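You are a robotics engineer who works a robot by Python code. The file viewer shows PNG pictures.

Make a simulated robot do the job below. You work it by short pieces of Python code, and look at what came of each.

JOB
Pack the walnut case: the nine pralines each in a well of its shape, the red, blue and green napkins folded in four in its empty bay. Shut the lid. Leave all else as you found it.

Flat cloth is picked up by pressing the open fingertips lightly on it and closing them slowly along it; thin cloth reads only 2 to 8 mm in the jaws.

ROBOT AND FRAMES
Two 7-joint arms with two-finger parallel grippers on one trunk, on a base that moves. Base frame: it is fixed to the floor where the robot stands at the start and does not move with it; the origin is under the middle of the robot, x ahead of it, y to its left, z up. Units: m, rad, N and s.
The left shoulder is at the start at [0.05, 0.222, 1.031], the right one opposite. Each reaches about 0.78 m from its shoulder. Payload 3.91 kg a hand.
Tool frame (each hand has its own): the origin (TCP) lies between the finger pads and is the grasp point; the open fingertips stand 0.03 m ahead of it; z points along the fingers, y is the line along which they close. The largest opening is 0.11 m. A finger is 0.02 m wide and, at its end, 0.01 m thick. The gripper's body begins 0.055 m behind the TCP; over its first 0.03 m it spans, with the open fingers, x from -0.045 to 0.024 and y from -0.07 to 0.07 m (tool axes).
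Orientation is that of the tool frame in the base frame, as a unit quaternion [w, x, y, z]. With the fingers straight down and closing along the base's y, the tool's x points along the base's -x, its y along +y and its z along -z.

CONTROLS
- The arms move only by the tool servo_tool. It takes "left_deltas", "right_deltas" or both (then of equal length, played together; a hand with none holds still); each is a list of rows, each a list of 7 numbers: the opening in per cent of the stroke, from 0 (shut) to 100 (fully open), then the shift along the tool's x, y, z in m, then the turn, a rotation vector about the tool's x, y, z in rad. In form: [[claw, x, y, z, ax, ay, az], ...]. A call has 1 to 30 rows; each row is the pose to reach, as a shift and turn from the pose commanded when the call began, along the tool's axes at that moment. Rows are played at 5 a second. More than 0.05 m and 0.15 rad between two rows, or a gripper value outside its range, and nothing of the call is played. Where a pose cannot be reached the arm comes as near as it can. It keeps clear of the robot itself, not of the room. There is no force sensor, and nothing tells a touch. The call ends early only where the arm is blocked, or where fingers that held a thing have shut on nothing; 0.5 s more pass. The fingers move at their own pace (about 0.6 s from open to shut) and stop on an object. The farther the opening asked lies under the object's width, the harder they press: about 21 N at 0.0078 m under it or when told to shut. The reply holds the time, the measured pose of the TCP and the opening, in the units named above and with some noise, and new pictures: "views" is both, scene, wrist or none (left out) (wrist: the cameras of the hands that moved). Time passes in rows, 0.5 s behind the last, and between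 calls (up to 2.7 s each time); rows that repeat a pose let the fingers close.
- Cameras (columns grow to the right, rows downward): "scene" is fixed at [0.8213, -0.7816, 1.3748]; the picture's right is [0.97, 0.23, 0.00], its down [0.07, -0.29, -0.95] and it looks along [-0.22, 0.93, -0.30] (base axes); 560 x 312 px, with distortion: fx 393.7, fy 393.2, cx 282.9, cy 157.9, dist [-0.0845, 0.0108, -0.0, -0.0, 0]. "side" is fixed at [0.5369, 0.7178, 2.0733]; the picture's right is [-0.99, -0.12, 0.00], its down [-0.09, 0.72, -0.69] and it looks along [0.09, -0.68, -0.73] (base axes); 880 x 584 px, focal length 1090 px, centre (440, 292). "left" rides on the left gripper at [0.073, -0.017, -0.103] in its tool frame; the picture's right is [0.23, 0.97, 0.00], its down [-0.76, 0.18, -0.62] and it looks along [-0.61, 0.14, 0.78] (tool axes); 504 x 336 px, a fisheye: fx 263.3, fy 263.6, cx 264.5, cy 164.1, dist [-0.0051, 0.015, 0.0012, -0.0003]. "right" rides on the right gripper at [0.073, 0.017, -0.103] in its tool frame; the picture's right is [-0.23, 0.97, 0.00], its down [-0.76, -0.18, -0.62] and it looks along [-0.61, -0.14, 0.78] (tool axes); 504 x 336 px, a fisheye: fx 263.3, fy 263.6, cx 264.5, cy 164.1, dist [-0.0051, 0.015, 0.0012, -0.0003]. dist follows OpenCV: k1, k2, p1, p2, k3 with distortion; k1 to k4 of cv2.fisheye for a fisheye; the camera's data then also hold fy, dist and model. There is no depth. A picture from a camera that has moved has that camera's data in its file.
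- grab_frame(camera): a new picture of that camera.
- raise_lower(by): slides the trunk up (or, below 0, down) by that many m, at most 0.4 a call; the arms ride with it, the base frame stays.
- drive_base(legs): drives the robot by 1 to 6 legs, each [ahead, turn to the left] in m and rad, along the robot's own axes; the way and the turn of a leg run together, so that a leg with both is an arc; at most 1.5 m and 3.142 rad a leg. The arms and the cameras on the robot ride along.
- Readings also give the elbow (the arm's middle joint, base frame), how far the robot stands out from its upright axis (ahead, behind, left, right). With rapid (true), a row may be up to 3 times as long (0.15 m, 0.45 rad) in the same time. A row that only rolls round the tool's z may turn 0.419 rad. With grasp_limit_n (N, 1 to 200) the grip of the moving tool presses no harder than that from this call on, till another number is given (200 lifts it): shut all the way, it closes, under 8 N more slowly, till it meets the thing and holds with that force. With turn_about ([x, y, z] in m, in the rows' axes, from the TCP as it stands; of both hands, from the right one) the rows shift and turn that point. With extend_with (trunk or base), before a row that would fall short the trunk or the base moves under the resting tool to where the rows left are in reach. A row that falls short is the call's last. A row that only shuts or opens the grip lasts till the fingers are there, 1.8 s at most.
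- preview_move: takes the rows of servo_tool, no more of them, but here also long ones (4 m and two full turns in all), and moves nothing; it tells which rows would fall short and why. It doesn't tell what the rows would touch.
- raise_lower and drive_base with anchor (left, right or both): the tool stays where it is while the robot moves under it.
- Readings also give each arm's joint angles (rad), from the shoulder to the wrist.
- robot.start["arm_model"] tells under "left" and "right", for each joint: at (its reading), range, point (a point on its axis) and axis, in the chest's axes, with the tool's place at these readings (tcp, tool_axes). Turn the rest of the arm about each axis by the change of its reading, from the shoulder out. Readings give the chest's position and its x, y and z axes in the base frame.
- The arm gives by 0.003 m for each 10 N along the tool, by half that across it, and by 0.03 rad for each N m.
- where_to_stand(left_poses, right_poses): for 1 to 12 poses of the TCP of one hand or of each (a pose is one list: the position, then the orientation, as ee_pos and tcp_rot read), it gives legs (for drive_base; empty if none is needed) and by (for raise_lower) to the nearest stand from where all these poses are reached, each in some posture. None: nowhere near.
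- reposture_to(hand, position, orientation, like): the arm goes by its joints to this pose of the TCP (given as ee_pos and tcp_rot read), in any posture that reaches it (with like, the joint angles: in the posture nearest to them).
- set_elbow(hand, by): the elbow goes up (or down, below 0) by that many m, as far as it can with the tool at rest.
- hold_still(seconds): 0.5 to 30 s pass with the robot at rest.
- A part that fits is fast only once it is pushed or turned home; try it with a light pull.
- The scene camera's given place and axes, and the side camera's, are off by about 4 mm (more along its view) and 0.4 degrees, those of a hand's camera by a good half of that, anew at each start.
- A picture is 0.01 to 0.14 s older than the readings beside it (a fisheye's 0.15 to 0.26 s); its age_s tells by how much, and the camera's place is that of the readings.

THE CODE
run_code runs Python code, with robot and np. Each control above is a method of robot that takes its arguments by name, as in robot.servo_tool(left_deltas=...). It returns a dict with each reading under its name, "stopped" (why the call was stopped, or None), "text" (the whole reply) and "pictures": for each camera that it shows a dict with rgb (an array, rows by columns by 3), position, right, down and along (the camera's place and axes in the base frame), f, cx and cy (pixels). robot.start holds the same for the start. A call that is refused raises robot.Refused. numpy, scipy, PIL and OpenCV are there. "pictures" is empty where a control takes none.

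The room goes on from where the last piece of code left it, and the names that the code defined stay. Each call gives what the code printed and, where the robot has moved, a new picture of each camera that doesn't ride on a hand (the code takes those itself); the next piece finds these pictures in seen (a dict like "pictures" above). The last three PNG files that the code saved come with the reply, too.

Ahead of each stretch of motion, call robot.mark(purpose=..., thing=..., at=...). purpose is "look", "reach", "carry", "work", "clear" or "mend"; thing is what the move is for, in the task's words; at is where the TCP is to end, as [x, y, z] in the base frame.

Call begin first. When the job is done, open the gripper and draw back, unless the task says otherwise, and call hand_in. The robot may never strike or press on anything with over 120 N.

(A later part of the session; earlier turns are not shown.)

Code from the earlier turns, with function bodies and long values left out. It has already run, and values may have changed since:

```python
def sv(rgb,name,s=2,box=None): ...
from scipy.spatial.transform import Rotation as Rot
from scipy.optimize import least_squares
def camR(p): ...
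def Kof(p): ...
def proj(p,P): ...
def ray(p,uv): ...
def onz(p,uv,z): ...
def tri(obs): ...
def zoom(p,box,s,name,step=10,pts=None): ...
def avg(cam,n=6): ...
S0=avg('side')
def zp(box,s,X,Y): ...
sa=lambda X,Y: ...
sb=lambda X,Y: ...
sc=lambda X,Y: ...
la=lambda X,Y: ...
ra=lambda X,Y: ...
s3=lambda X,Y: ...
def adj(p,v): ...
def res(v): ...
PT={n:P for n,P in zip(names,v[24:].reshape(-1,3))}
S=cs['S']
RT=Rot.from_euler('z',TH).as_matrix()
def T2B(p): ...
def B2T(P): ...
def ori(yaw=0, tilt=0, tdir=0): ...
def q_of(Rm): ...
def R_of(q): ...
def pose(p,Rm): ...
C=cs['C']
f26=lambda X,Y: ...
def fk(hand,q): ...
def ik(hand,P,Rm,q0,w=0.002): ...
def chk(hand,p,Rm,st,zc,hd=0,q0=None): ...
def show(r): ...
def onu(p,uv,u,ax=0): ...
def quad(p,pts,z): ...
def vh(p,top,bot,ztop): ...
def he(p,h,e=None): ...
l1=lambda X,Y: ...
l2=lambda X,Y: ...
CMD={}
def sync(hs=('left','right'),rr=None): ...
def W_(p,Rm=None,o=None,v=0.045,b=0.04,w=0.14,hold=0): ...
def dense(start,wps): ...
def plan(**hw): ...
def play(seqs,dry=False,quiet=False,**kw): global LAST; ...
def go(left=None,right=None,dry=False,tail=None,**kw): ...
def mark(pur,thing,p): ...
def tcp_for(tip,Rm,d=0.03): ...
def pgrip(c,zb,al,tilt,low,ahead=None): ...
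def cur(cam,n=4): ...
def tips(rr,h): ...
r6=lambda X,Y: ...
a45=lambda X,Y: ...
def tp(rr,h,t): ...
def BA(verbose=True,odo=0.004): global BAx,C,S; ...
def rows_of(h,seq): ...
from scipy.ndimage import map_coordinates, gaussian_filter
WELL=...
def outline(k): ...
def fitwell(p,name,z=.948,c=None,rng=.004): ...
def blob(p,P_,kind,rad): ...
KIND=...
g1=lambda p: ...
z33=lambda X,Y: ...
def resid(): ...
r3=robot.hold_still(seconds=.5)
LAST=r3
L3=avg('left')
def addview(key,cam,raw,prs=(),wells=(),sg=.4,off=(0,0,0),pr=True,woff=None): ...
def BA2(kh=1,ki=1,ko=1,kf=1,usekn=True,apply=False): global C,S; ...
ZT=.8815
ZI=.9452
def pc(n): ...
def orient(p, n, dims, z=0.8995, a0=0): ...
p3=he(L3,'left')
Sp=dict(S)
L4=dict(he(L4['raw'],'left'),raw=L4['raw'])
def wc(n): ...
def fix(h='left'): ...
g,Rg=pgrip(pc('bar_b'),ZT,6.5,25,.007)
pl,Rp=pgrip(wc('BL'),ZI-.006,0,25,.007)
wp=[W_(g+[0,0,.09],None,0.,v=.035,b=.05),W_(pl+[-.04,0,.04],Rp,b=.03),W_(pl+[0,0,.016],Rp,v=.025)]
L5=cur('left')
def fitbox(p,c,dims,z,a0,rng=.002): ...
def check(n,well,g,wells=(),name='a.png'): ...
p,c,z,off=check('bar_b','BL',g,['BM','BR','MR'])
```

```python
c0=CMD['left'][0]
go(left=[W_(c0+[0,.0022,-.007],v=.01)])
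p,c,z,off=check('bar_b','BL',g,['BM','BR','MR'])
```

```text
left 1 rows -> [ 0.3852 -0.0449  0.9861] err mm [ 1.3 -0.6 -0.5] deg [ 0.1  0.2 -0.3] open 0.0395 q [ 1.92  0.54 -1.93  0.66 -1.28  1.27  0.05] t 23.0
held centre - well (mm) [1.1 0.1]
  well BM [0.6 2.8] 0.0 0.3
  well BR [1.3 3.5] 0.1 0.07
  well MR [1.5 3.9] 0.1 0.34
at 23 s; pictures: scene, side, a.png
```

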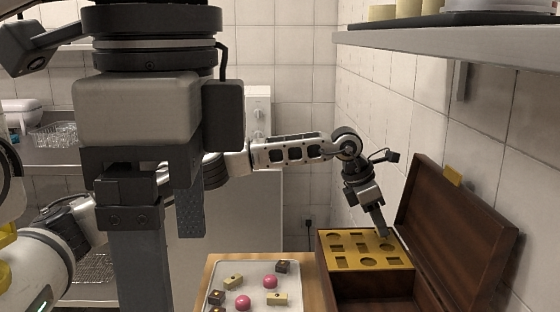

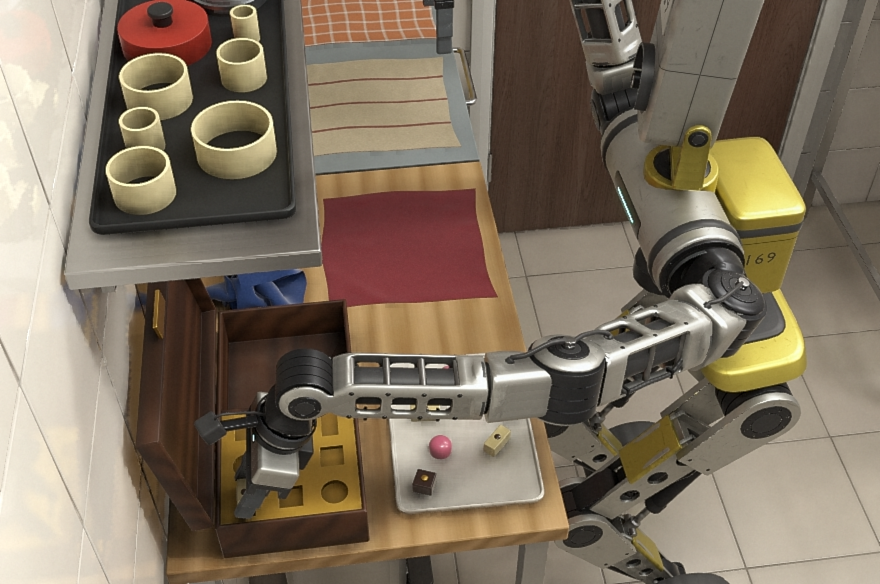

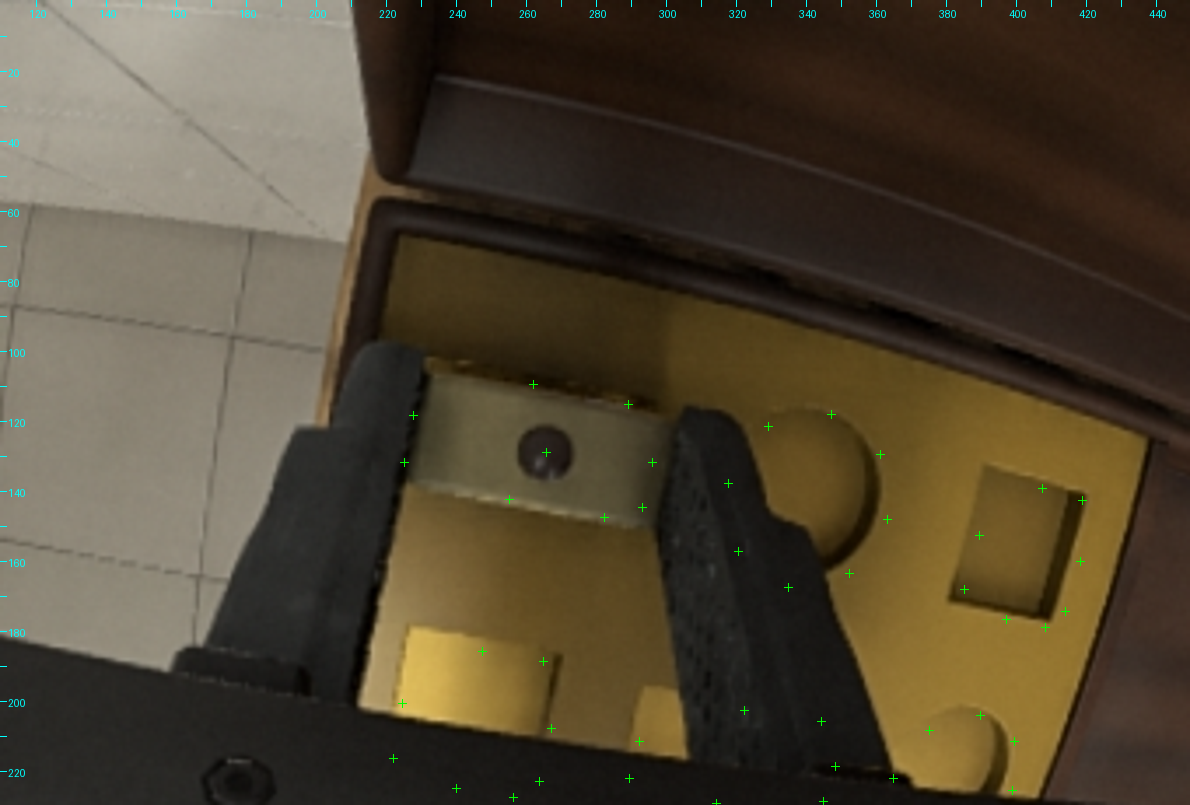

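```python
LAST=robot.hold_still(seconds=.7); print(((B2T(LAST['left_ee_pos'])-CMD['left'][0])*1e3).round(1),LAST['time_s'])
p,c,z,off=check('bar_b','BL',g,['BM','BR','MR'])
```

```text
[ 1.1 -0.8 -0.2] 23.7
held centre - well (mm) [ 1.  -0.1]
  well BM [0. 0.] 0.5 0.34
  well BR [ 0.8 -0.7] 0.4 0.03
  well MR [ 0.2 -0.5] 0.1 0.26
at 24 s; pictures: scene, side, a.png
```

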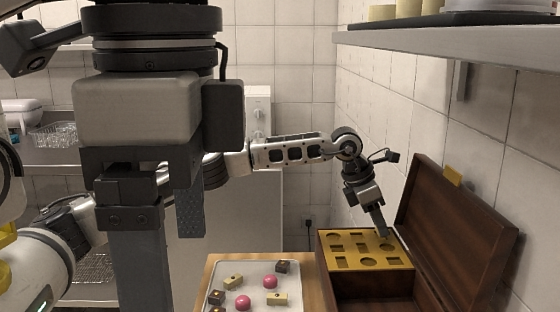

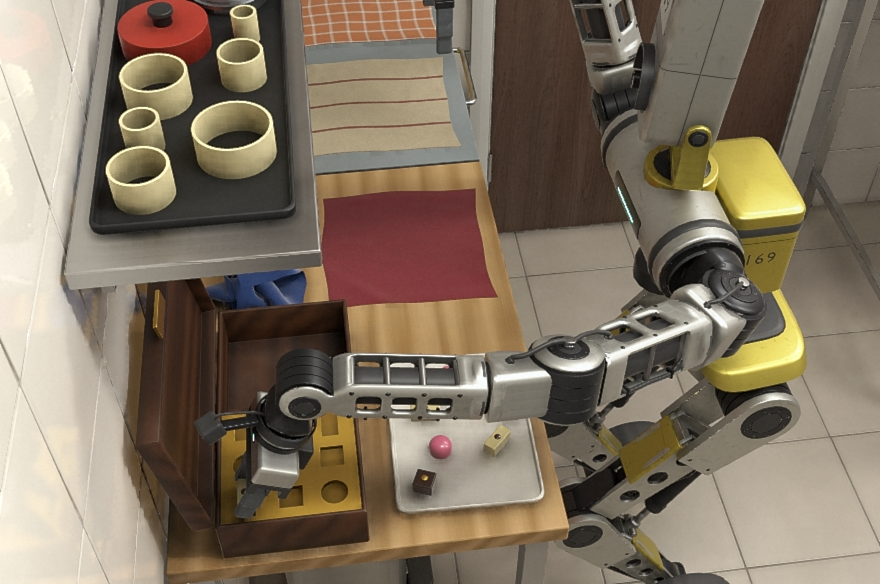

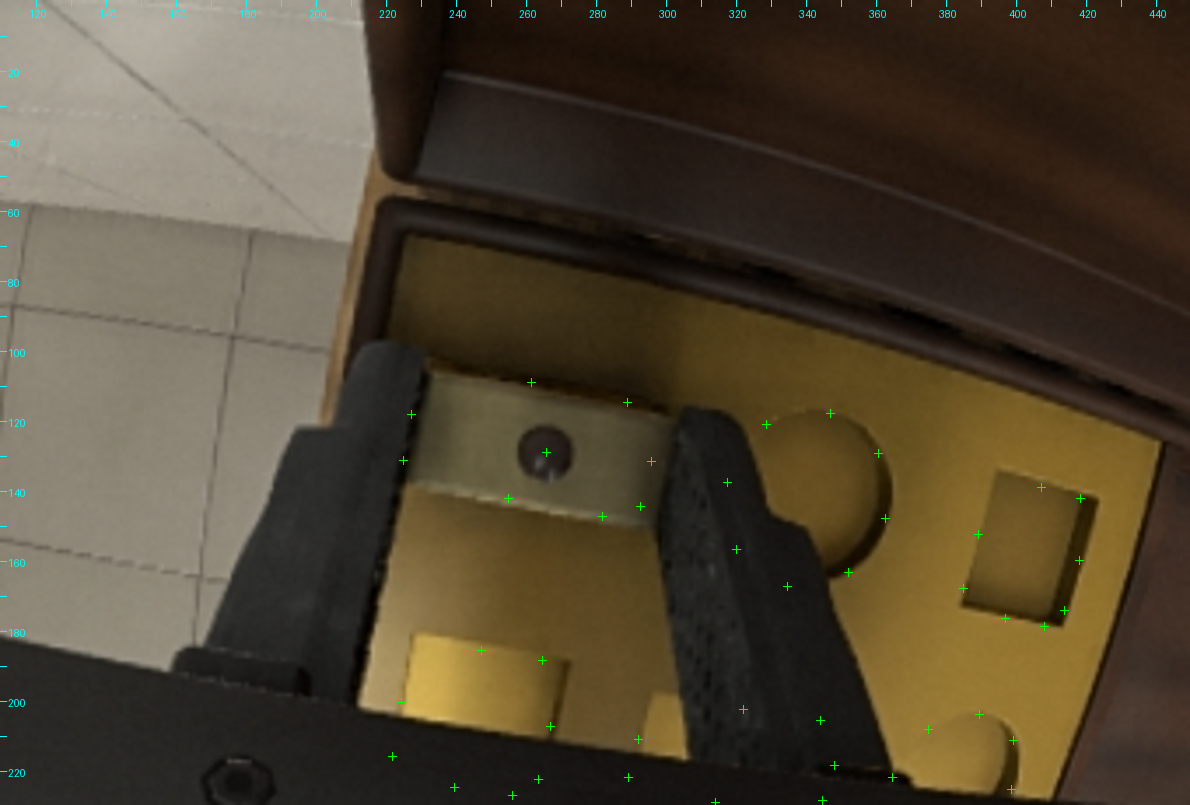

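```python
YO=0.0012
def pg2(c,zb,al,tilt,low,ahead=None):
    p_,Rm=pgrip(c,zb,al,tilt,low,ahead); return p_-RT.T@Rm[:,1]*YO,Rm
def setin(target_z,dxy,op):
    c0=CMD['left'][0]; t=np.r_[c0[:2]+dxy,target_z]
    Rm=CMD['left'][1]; mid=np.r_[t[:2],c0[2]-.002]
    play({'left':[(mid,Rm,0.),((mid+t)/2,Rm,0.),(t,Rm,0.),(t,Rm,0.),(t,Rm,op)]})
setin(pl[2],np.array([-.0005,-.0002]),.047)
def nextpick(n,al,tilt,low,op,ahead=None,dry=False,up=.035):
    global g,Rg
    g,Rg=pg2(pc(n),ZT,al,tilt,low,ahead); c0=CMD['left'][0]
    wp=[W_(c0+[-.004,0,up],None,None,v=.025,b=.02),W_([min(max(g[0]+.02,.19),c0[0]-.03),g[1]*.7+c0[1]*.3,1.01],None if False else Rot.from_matrix([CMD['left'][1],Rg]).mean([.3,.7]).as_matrix(),op,b=.04),W_(g+[0,0,.035],Rg,op,b=.015),W_(g,Rg,op,v=.015)]
    if dry: return go(left=wp,dry=True)
    mark('reach','praline',g); go(left=wp,tail=[op,0.])
nextpick('ballA',8,25,.004,.039,ahead=.004,dry=True)
```

```text
left 5 rows -> [ 0.3843 -0.0464  0.9806] err mm [ 0.9 -1.9  3. ] deg [ 0.3 -0.1 -0.2] open 0.0461 q [ 1.91  0.56 -1.93  0.7  -1.29  1.25  0.07] t 25.0
12 rows; every row is in reach
at 25 s; pictures: scene, side
```

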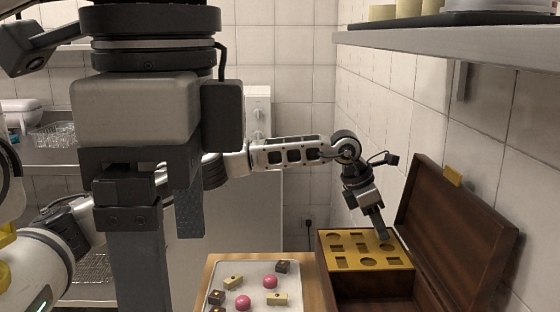

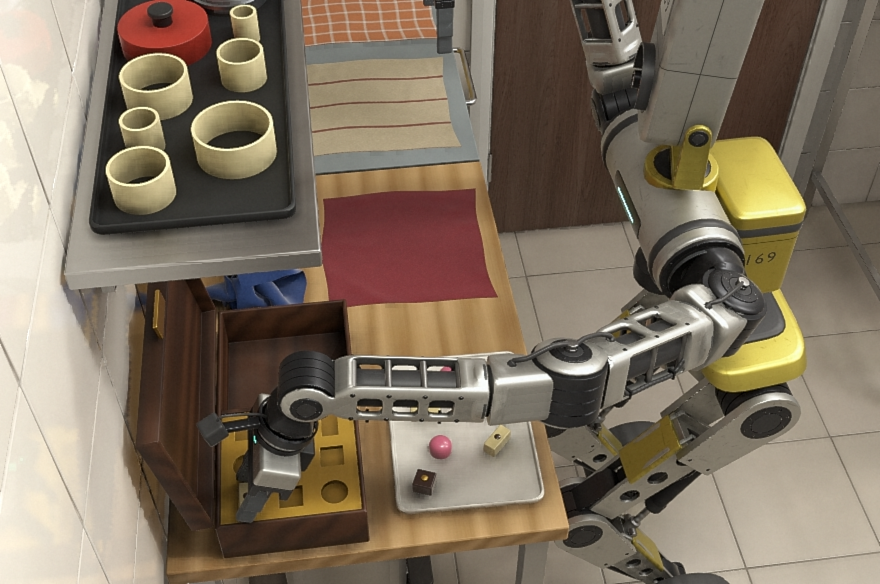

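```python
p=cur('left'); zoom(p,(180,50,380,200),5,'a.png',pts=list(proj(p,tips(LAST,'left')))+list(proj(p,T2B([[*wc('BL'),z] for z in (.957,)]))))
C3=cur('scene'); zoom(C3,(350,200,420,260),12,'b.png',pts=list(proj(C,tips(LAST,'left'))))
S3=cur('side'); zoom(S3,(210,470,290,540),10,'c.png',pts=list(proj(S,tips(LAST,'left'))))
print(B2T(tips(LAST,'left')).round(4))
```

```text
[[ 0.388  -0.0232  0.9493]
 [ 0.4061 -0.0233  0.9578]
 [ 0.3878 -0.0693  0.9491]
 [ 0.406  -0.0694  0.9575]]
at 25 s; pictures: a.png, b.png, c.png
```

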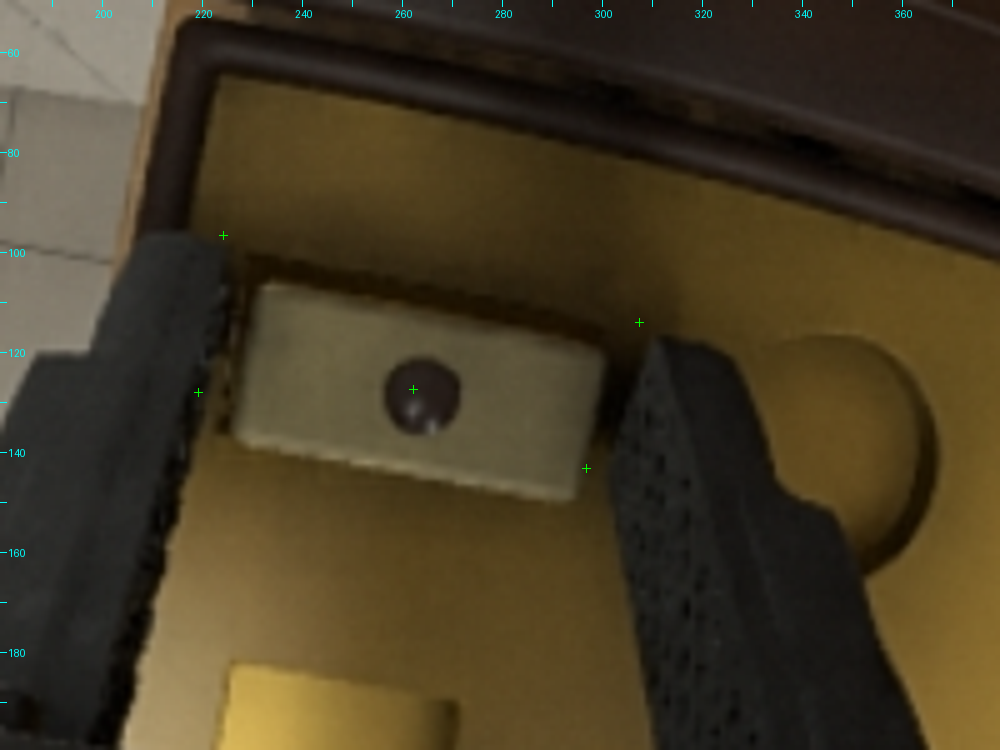

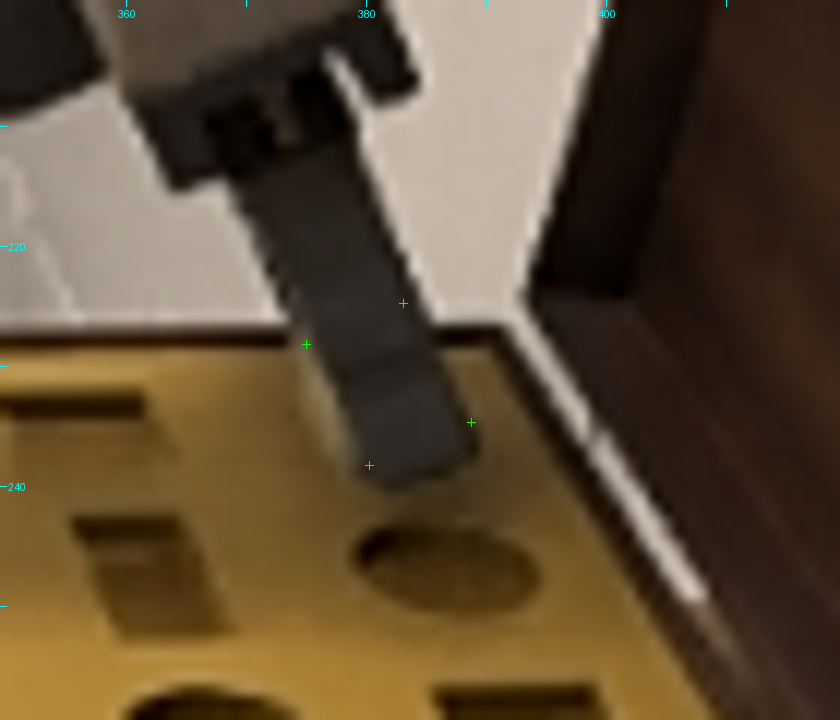

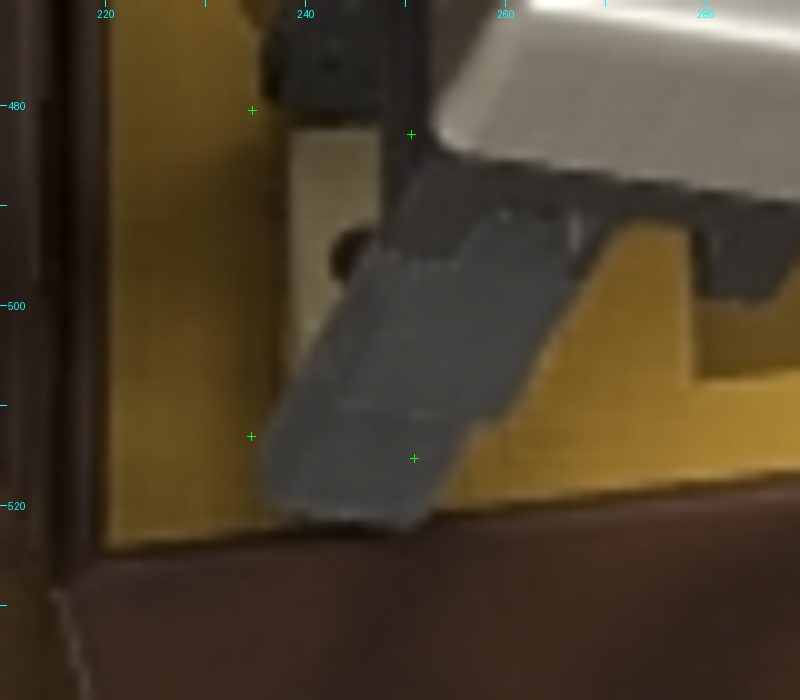

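```python
nextpick('ballA',8,25,.004,.039,ahead=.004)
def carry(n,well,al,tilt,low,ahead=None,dry=False,pre=.006):
    global pl,Rp
    # pl: TCP with the lowest finger corner 1.5 mm over the insert
    pl,Rp=pg2(wc(well),ZI+.0015-low,al,tilt,low,ahead); c0=CMD['left'][0]
    zpre=pl[2]+low-.0015+pre
    wp=[W_([c0[0],c0[1],1.005],None,0.,v=.035,b=.05),W_([pl[0]-.03,pl[1],1.015],Rp,b=.03),W_([pl[0],pl[1],zpre+.008],Rp,v=.02,b=.006),W_([pl[0],pl[1],zpre],Rp,v=.006)]
    if dry: return go(left=wp,dry=True)
    mark('carry','praline',pl); go(left=wp)
gact=B2T(LAST['left_ee_pos'])
carry('ballA','BM',8,25,.004,.004)
p,c,z,off=check('ballA','BM',gact,['BR','MR'])
```

```text
left 14 rows -> [ 0.1375 -0.1335  0.9168] err mm [ 0.1  0.  -0.1] deg [ 0.2 -0.1 -0.1] open 0.0291 q [ 2.29  1.16 -2.16  2.23 -1.71  1.28  1.15] t 28.7
left 12 rows -> [ 0.3857 -0.1001  0.9862] err mm [ 0.8 -0.8 -0.4] deg [ 0.2 -0.1 -0.1] open 0.0291 q [ 1.95  0.49 -1.96  0.81 -1.36  1.25  0.39] t 31.6
held centre - well (mm) [ 0.4 -1.6]
  well BR [0.7 1.2] 0.8 0.14
  well MR [ 2.  -1.1] -0.2 0.81
at 32 s; pictures: scene, side, a.png
```

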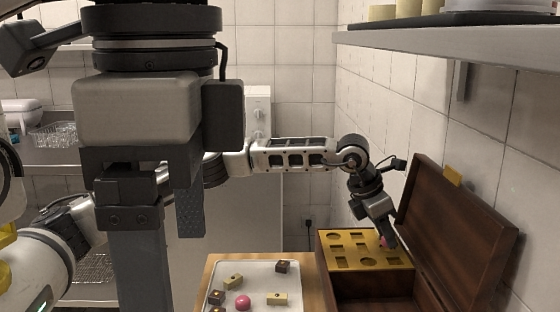

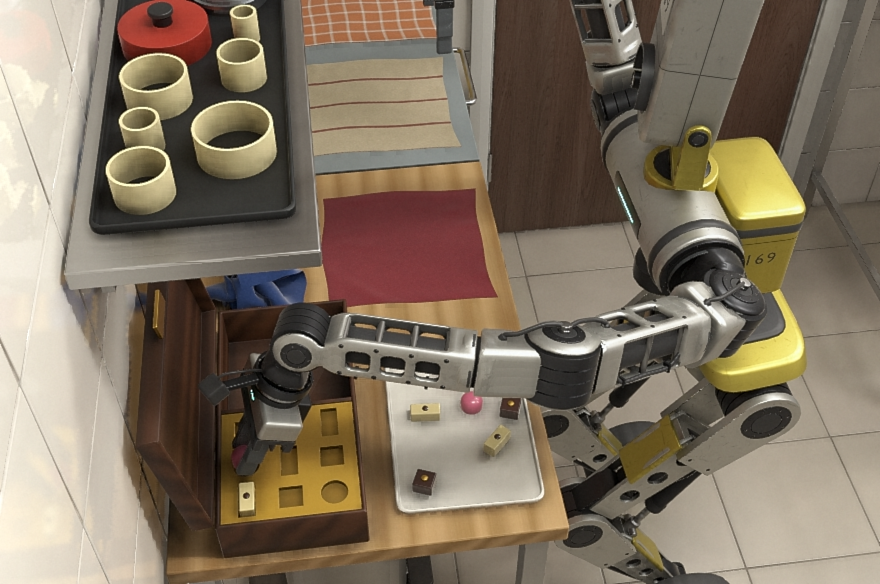

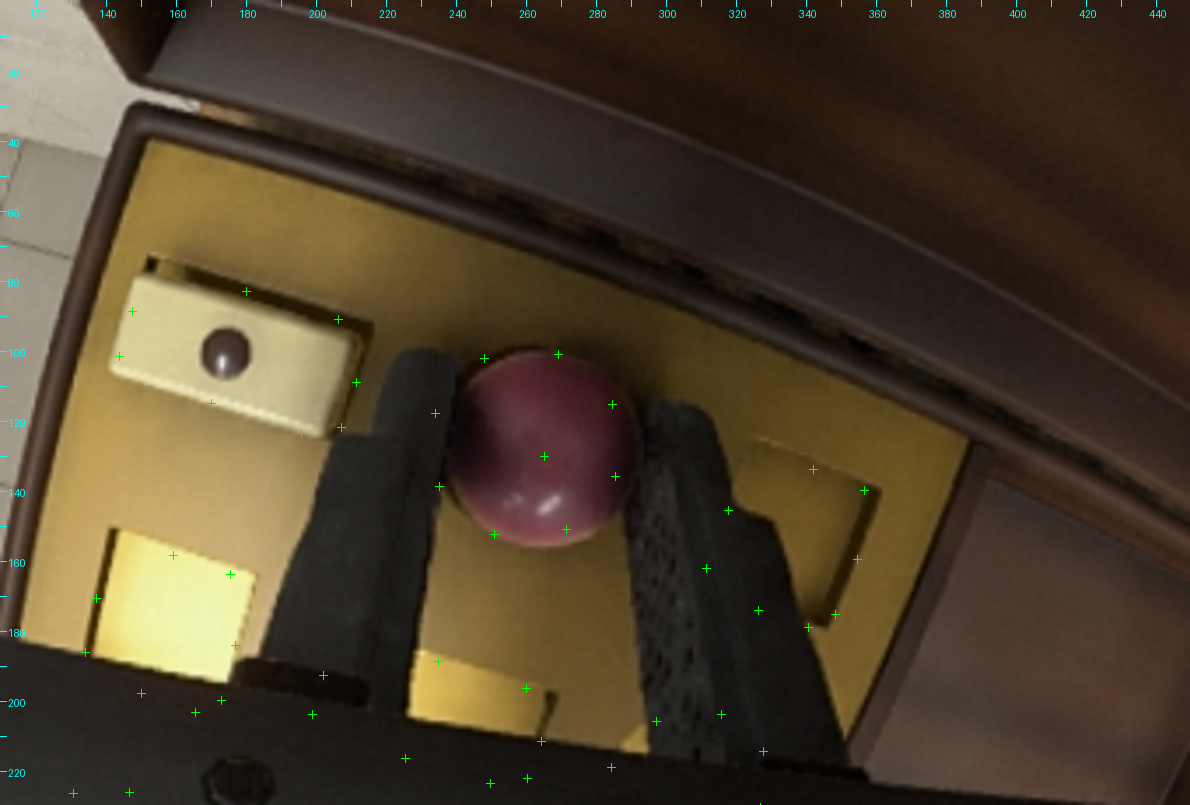

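```python
setin(pl[2],np.array([-.0007,.0008]),.036)
nextpick('sqfar_dot',-21.7,22,.007,.034)
gact=B2T(LAST['left_ee_pos'])
carry('sqfar_dot','BR',0,22,.007)
p,c,z,off=check('sqfar_dot','BR',gact,['MR','MM'])
print(fitbox(p,c,(.012,.012),z-.0015,0))
```

```text
left 5 rows -> [ 0.3848 -0.0994  0.9783] err mm [ 0.5 -0.9  0.2] deg [ 0.1 -0.1 -0.2] open 0.036 q [ 1.94  0.51 -1.96  0.84 -1.37  1.24  0.41] t 32.8
left 13 rows -> [ 0.1667 -0.0775  0.9196] err mm [ 0.4 -0.3 -0.5] deg [ 0.2 -0.1 -0.3] open 0.0256 q [ 2.18  1.3  -2.06  1.95 -1.47  1.24  0.21] t 36.1
left 12 rows -> [ 0.3854 -0.1521  0.9892] err mm [ 0.5 -1.  -0.6] deg [ 0.1  0.1 -0.3] open 0.0255 q [ 1.94  0.39 -1.93  0.76 -1.3   1.31  0.29] t 38.8
held centre - well (mm) [-0.6 -1.6]
  well MR [-1.3 -0.9] 0.2 0.66
  well MM [ 2.4 -0.5] -0.1 0.14
(array([ 0.3941, -0.1538]), np.float64(-0.2), array([0.0258, 0.0258]))
at 39 s; pictures: scene, side, a.png
```

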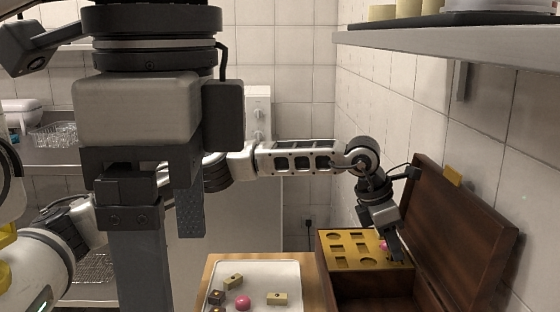

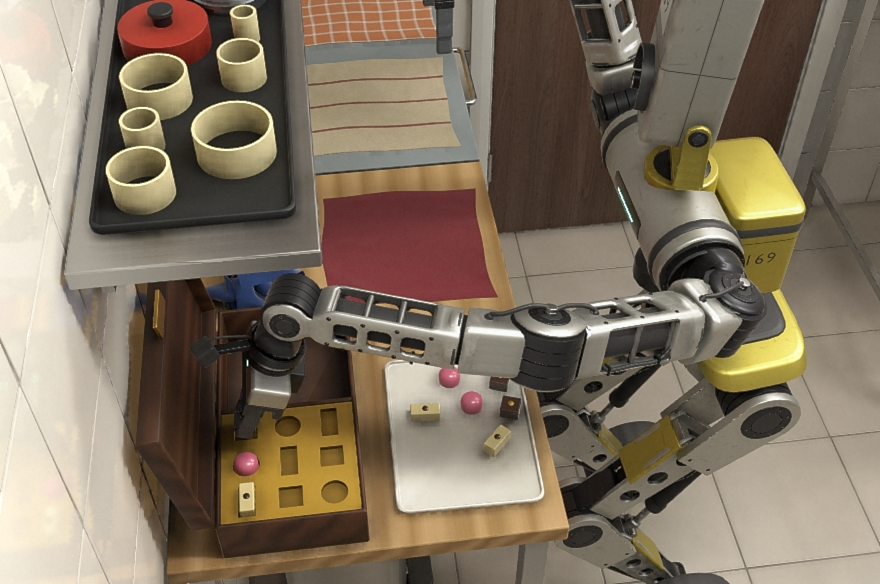

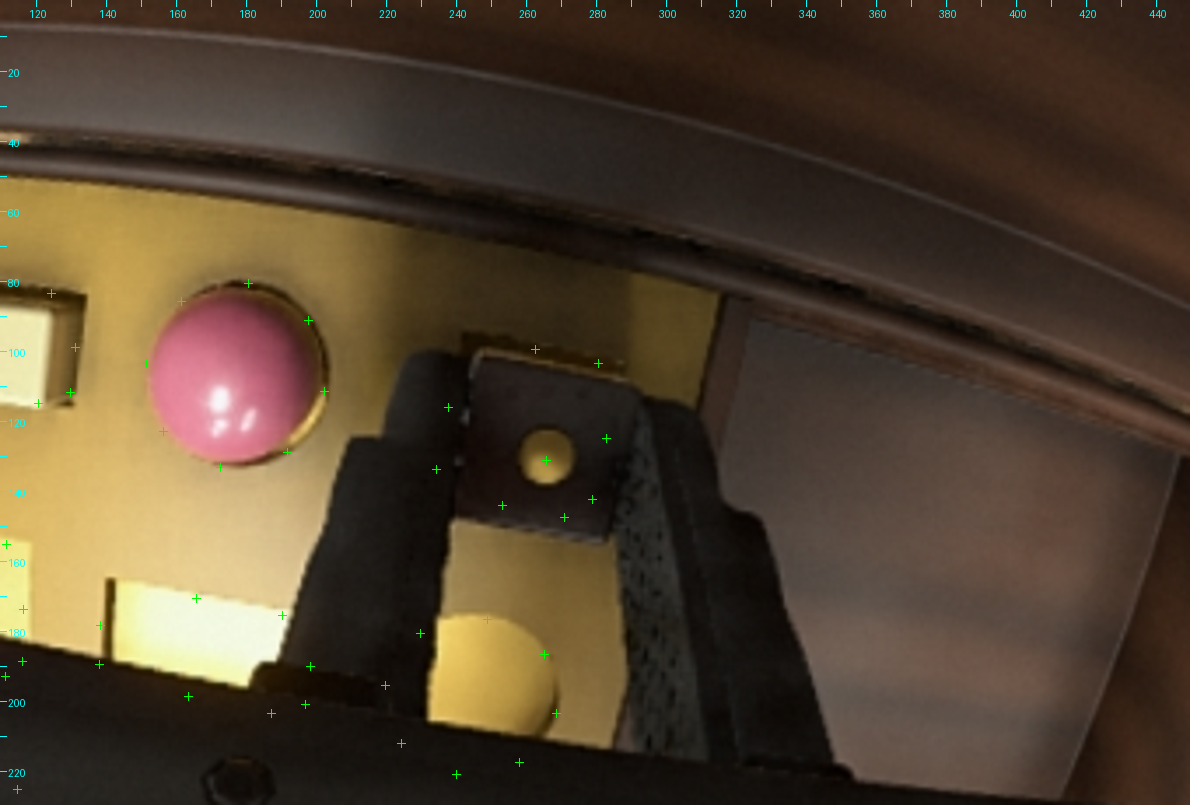

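```python
setin(pl[2],np.array([.0003,.0011]),.033)
nextpick('bar_a',-45,12,.007,.047,dry=True)
nextpick('bar_a',-45,12,.007,.047)
gact=B2T(LAST['left_ee_pos'])
carry('bar_a','MM',0,12,.007)
p,c,z,off=check('bar_a','MM',gact,['MR','ML'])
print(fitbox(p,c,(.0083,.0195),z-.0015,0))
```

```text
left 5 rows -> [ 0.3852 -0.1507  0.9785] err mm [ 0.1 -0.7  0.2] deg [ 0.1  0.  -0.4] open 0.0335 q [ 1.93  0.41 -1.93  0.79 -1.31  1.29  0.3 ] t 40.1
13 rows; every row is in reach
left 15 rows -> [ 0.0694 -0.1282  0.9195] err mm [ 0.3  0.4 -0.4] deg [-0.1  0.  -0.3] open 0.0395 q [ 2.18  1.37 -1.95  2.23 -1.35  1.47  0.02] t 43.7
left 14 rows -> [ 0.3372 -0.0991  0.9893] err mm [ 0.9 -0.9 -0.3] deg [ 0.   0.3 -0.2] open 0.0394 q [ 1.99  0.52 -1.96  0.82 -1.24  1.49  0.22] t 46.8
held centre - well (mm) [ 0.6 -1.2]
  well MR [0.7 2.4] 1.5 0.31
  well ML [ 1.4 -1.8] 0.8 0.04
(array([ 0.3409, -0.1007]), np.float64(-0.2), array([0.0168, 0.0386]))
at 47 s; pictures: scene, side, a.png
```

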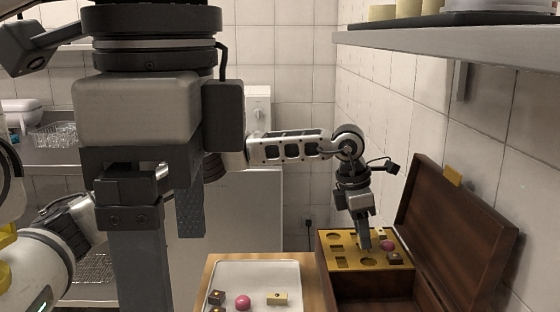

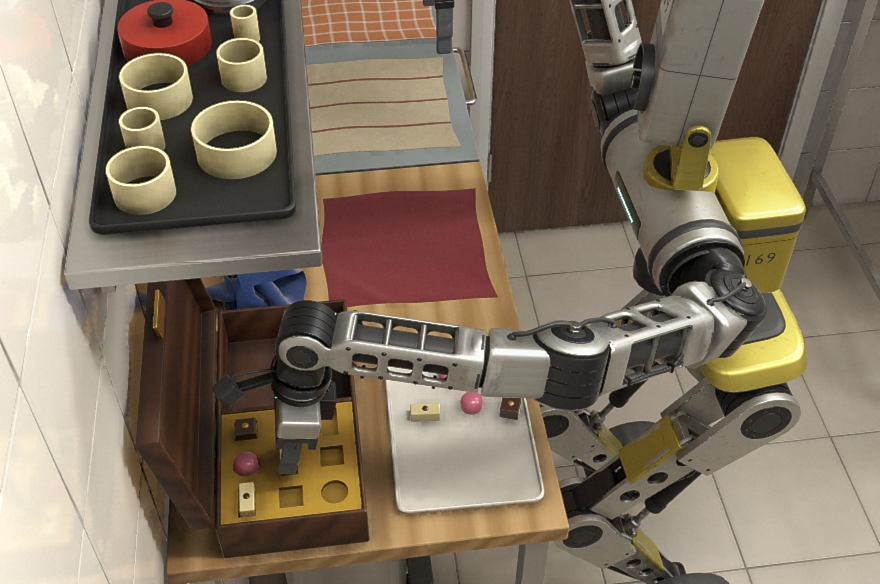

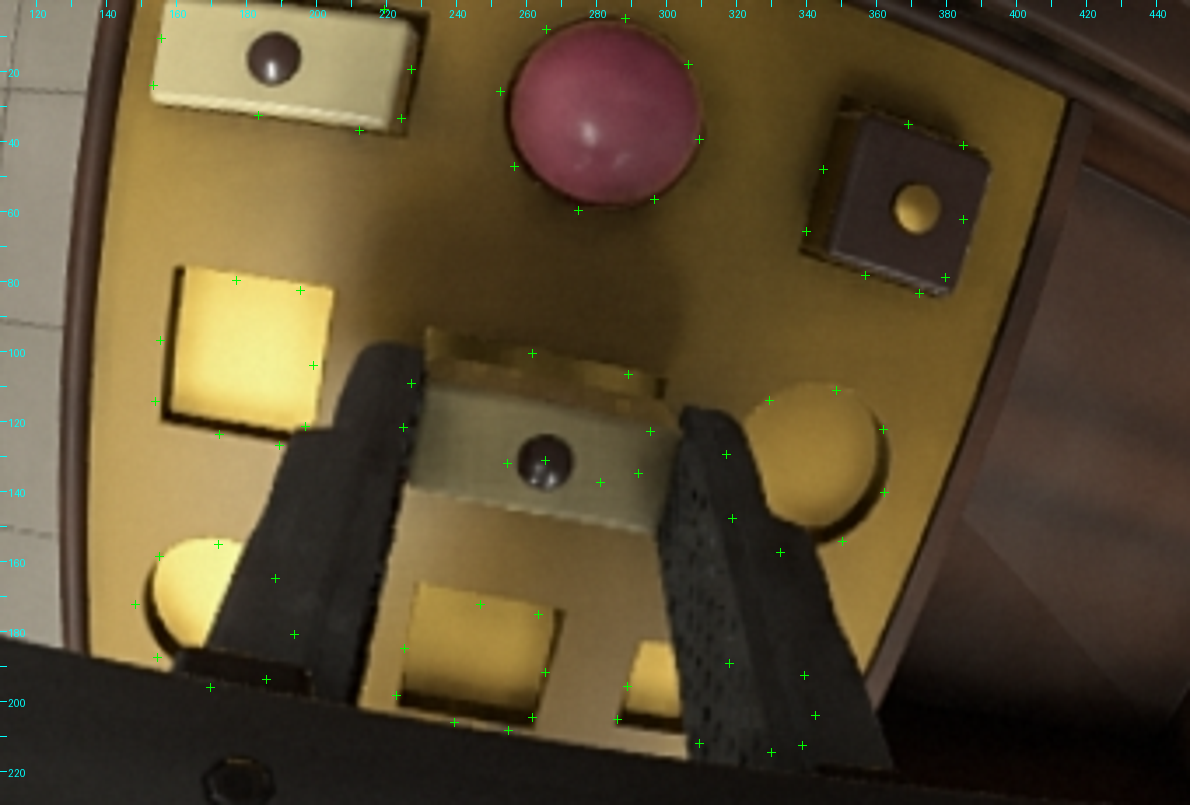

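```python
setin(pl[2],np.array([.0003,.0008]),.047)
PT['sq2']=PT['sq2']+RT@np.array([.0003,.0008,0])
nextpick('sq2',-19.6,9,.007,.033,dry=True)
nextpick('sq2',-19.6,9,.007,.033)
gact=B2T(LAST['left_ee_pos'])
carry('sq2','ML',0,9,.007,dry=True)
carry('sq2','ML',0,9,.007)
p,c,z,off=check('sq2','ML',gact,['MR','FL'])
print(fitbox(p,c,(.0127,.0127),z-.0015,0))
```

```text
left 5 rows -> [ 0.3371 -0.0979  0.9783] err mm [ 0.5 -0.5  0.2] deg [ 0.   0.3 -0.1] open 0.0475 q [ 1.97  0.54 -1.96  0.85 -1.24  1.47  0.23] t 48.2
12 rows; every row is in reach
left 14 rows -> [ 0.0416 -0.1807  0.9199] err mm [0.1 0.7 0.2] deg [ 0.1  0.  -0.2] open 0.0255 q [ 2.27  1.19 -2.    2.39 -1.35  1.44  0.76] t 51.6
14 rows; every row is in reach
left 14 rows -> [ 0.3382 -0.0462  0.989 ] err mm [ 1.1 -1.  -0.4] deg [ 0.1 -0.  -0.2] open 0.0255 q [ 1.95  0.48 -1.99  0.56 -1.2   1.57 -0.  ] t 54.9
held centre - well (mm) [ 0.4 -1.4]
  well MR [ 0.7 -0. ] -0.2 0.07
  well FL [2.2 0.6] 1.2 0.21
(array([ 0.3422, -0.048 ]), np.float64(1.0), array([0.0259, 0.0252]))
at 55 s; pictures: scene, side, a.png
```

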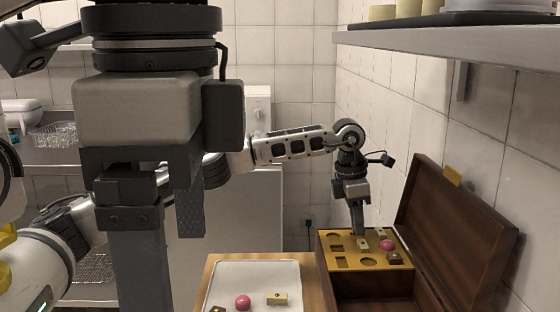

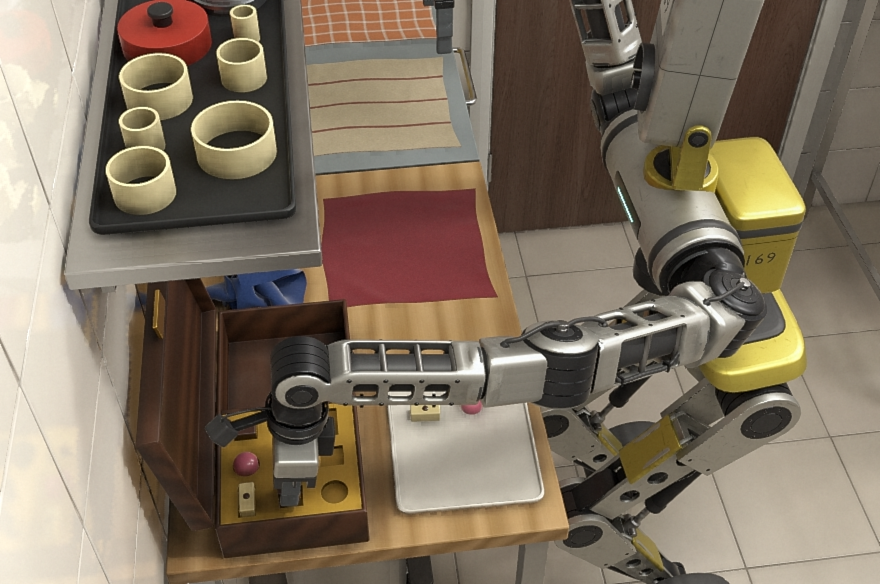

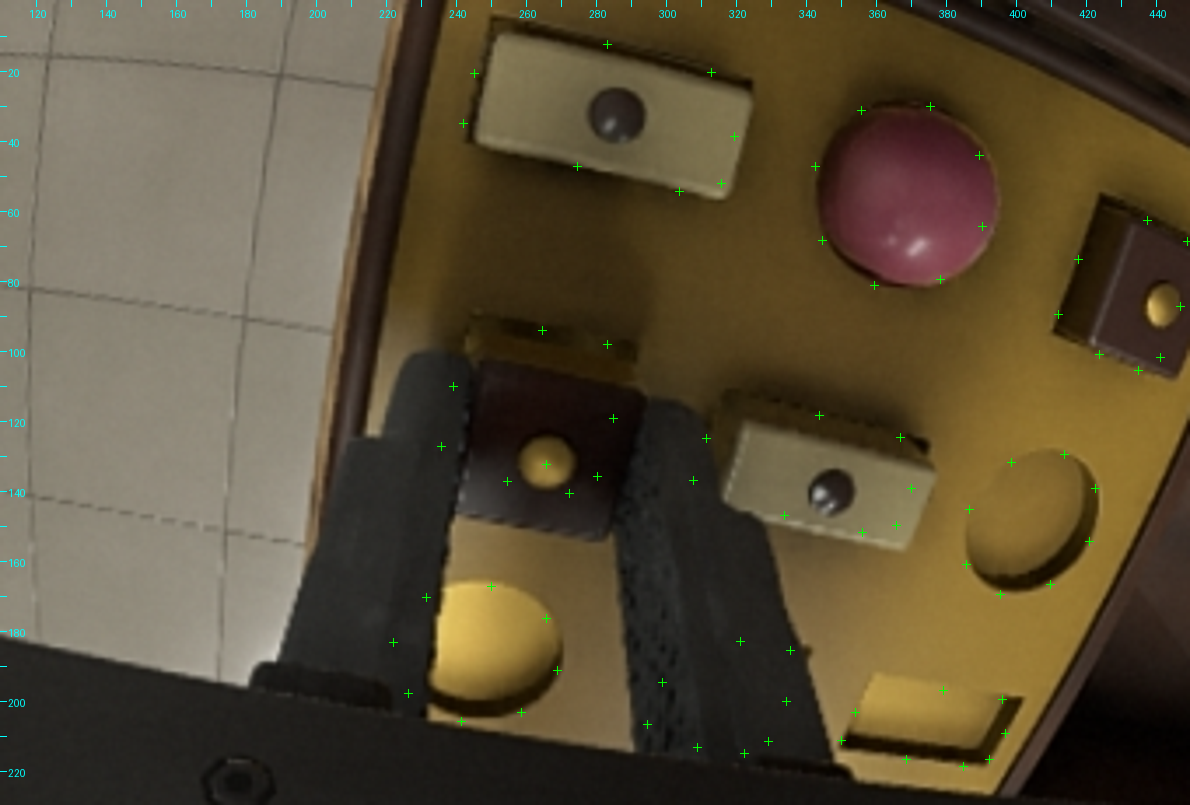

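```python
Cc=cur('scene'); zoom(Cc,(310,215,420,275),10,'b.png',pts=list(proj(C,T2B([[*wc(w_),.9568] for w_ in ('MM','BL','BR')]))))
print(B2T(tri([(p,zp((110,0),3.5,831,492)),(Cc,blob(Cc,T2B([*wc('MM'),.9568]),'dark',.0065))])[0]))
setin(pl[2],np.array([0,.0009]),.032)
nextpick('ballB',-10,8,.004,.039)
gact=B2T(LAST['left_ee_pos'])
carry('ballB','MR',-10,8,.004)
p,c,z,off=check('ballB','MR',gact,['FM','FR'])
```

```text
[ 0.34149059 -0.09898335  0.95699843]
left 5 rows -> [ 0.3379 -0.0446  0.9781] err mm [ 0.8 -0.3  0.2] deg [-0.  -0.  -0.1] open 0.0324 q [ 1.93  0.5  -1.99  0.6  -1.2   1.55  0.01] t 56.1
left 14 rows -> [ 0.0916 -0.1979  0.9162] err mm [-0.2  0.4 -0.4] deg [-0.1 -0.  -0.3] open 0.0291 q [ 2.22  1.   -2.04  2.2  -1.35  1.36  0.91] t 60.0
left 12 rows -> [ 0.3381 -0.151   0.9863] err mm [ 0.2 -0.4  0. ] deg [ 0.2  0.  -0.4] open 0.0291 q [ 1.96  0.4  -1.95  0.75 -1.18  1.56  0.09] t 62.8
held centre - well (mm) [-0.6 -0.1]
  well FM [-1.2  0.8] -0.4 0.44
  well FR [-0.2 -0.3] -0.5 0.26
at 63 s; pictures: scene, side, b.png, a.png
```

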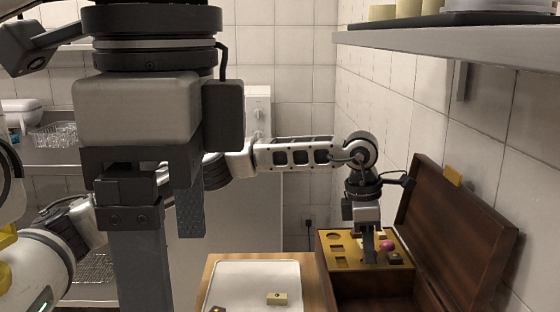

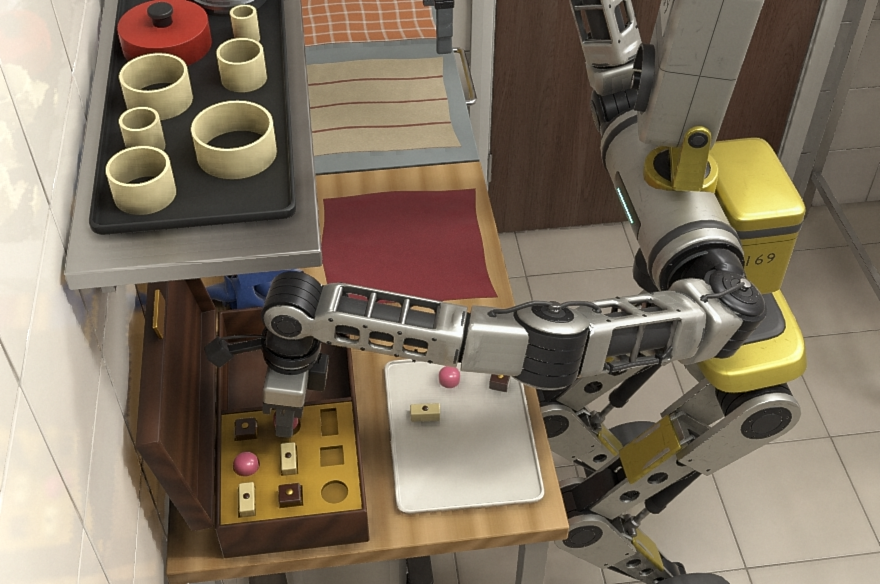

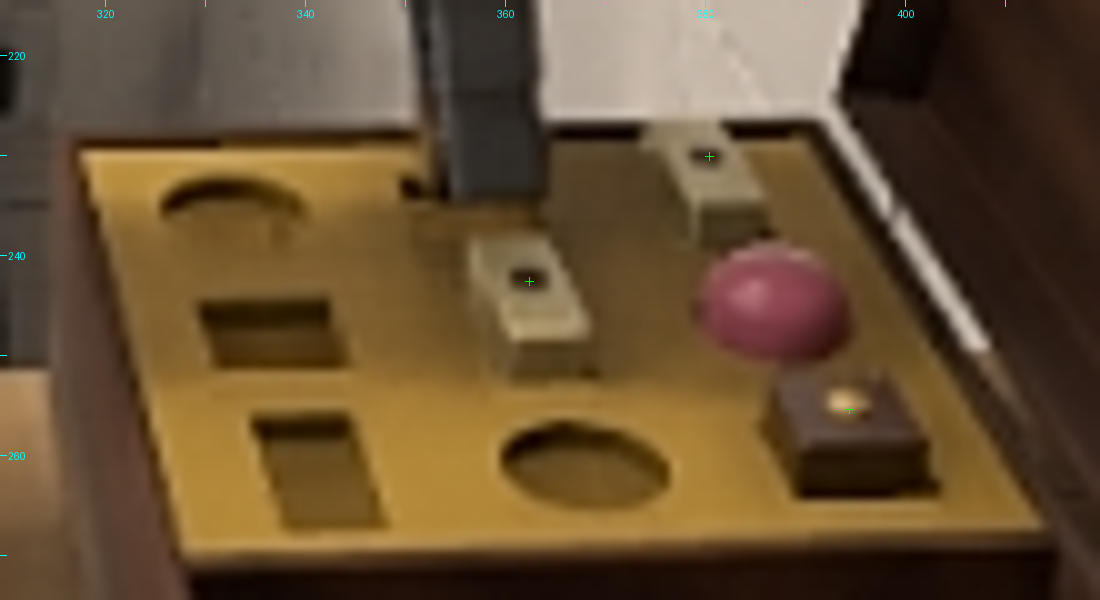

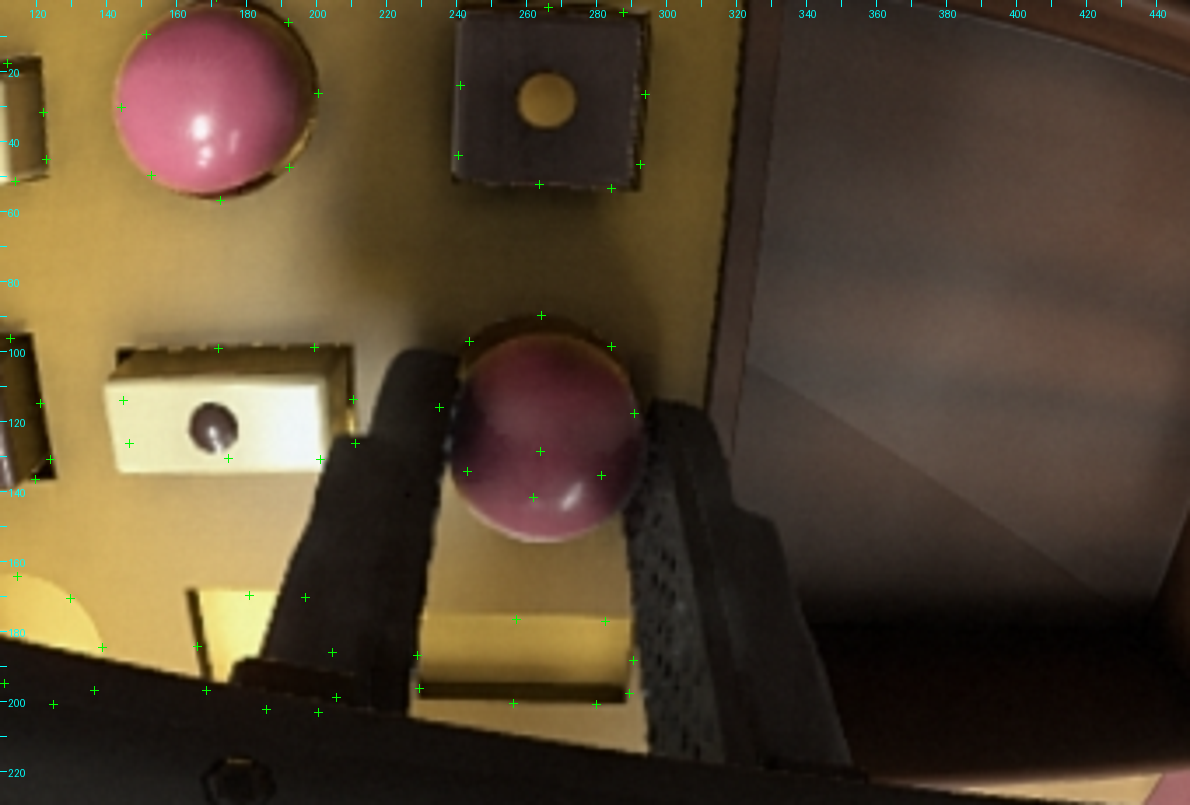

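```python
setin(pl[2],np.array([-.0004,.0007]),.036)
nextpick('sq3',-22.3,0,.007,.035)
gact=B2T(LAST['left_ee_pos'])
carry('sq3','FM',0,0,.007)
p,c,z,off=check('sq3','FM',gact,['FL','FR'])
print(fitbox(p,c,(.0127,.0127),z-.0015,0))
```

```text
left 5 rows -> [ 0.3382 -0.1504  0.978 ] err mm [ 0.7 -0.5  0.2] deg [ 0.1 -0.2 -0.3] open 0.036 q [ 1.96  0.41 -1.95  0.77 -1.19  1.53  0.1 ] t 64.1
left 14 rows -> [ 0.0501 -0.2319  0.9177] err mm [-0.2  0.6 -0.8] deg [-0.1  0.1 -0.1] open 0.0255 q [ 2.22  0.88 -1.99  2.25 -1.2   1.41  0.82] t 68.0
left 13 rows -> [ 0.2884 -0.0989  0.9877] err mm [ 0.7 -0.6 -0.5] deg [ 0.1  0.1 -0.3] open 0.0255 q [ 2.02  0.56 -1.99  0.91 -1.18  1.68  0.25] t 70.9
held centre - well (mm) [ 0.1 -1.3]
  well FL [ 1.  -1.1] -0.1 0.06
  well FR [-0.1 -0.7] -0.9 0.06
(array([ 0.2878, -0.1003]), np.float64(1.3), array([0.0243, 0.0246]))
at 71 s; pictures: scene, side, a.png
```

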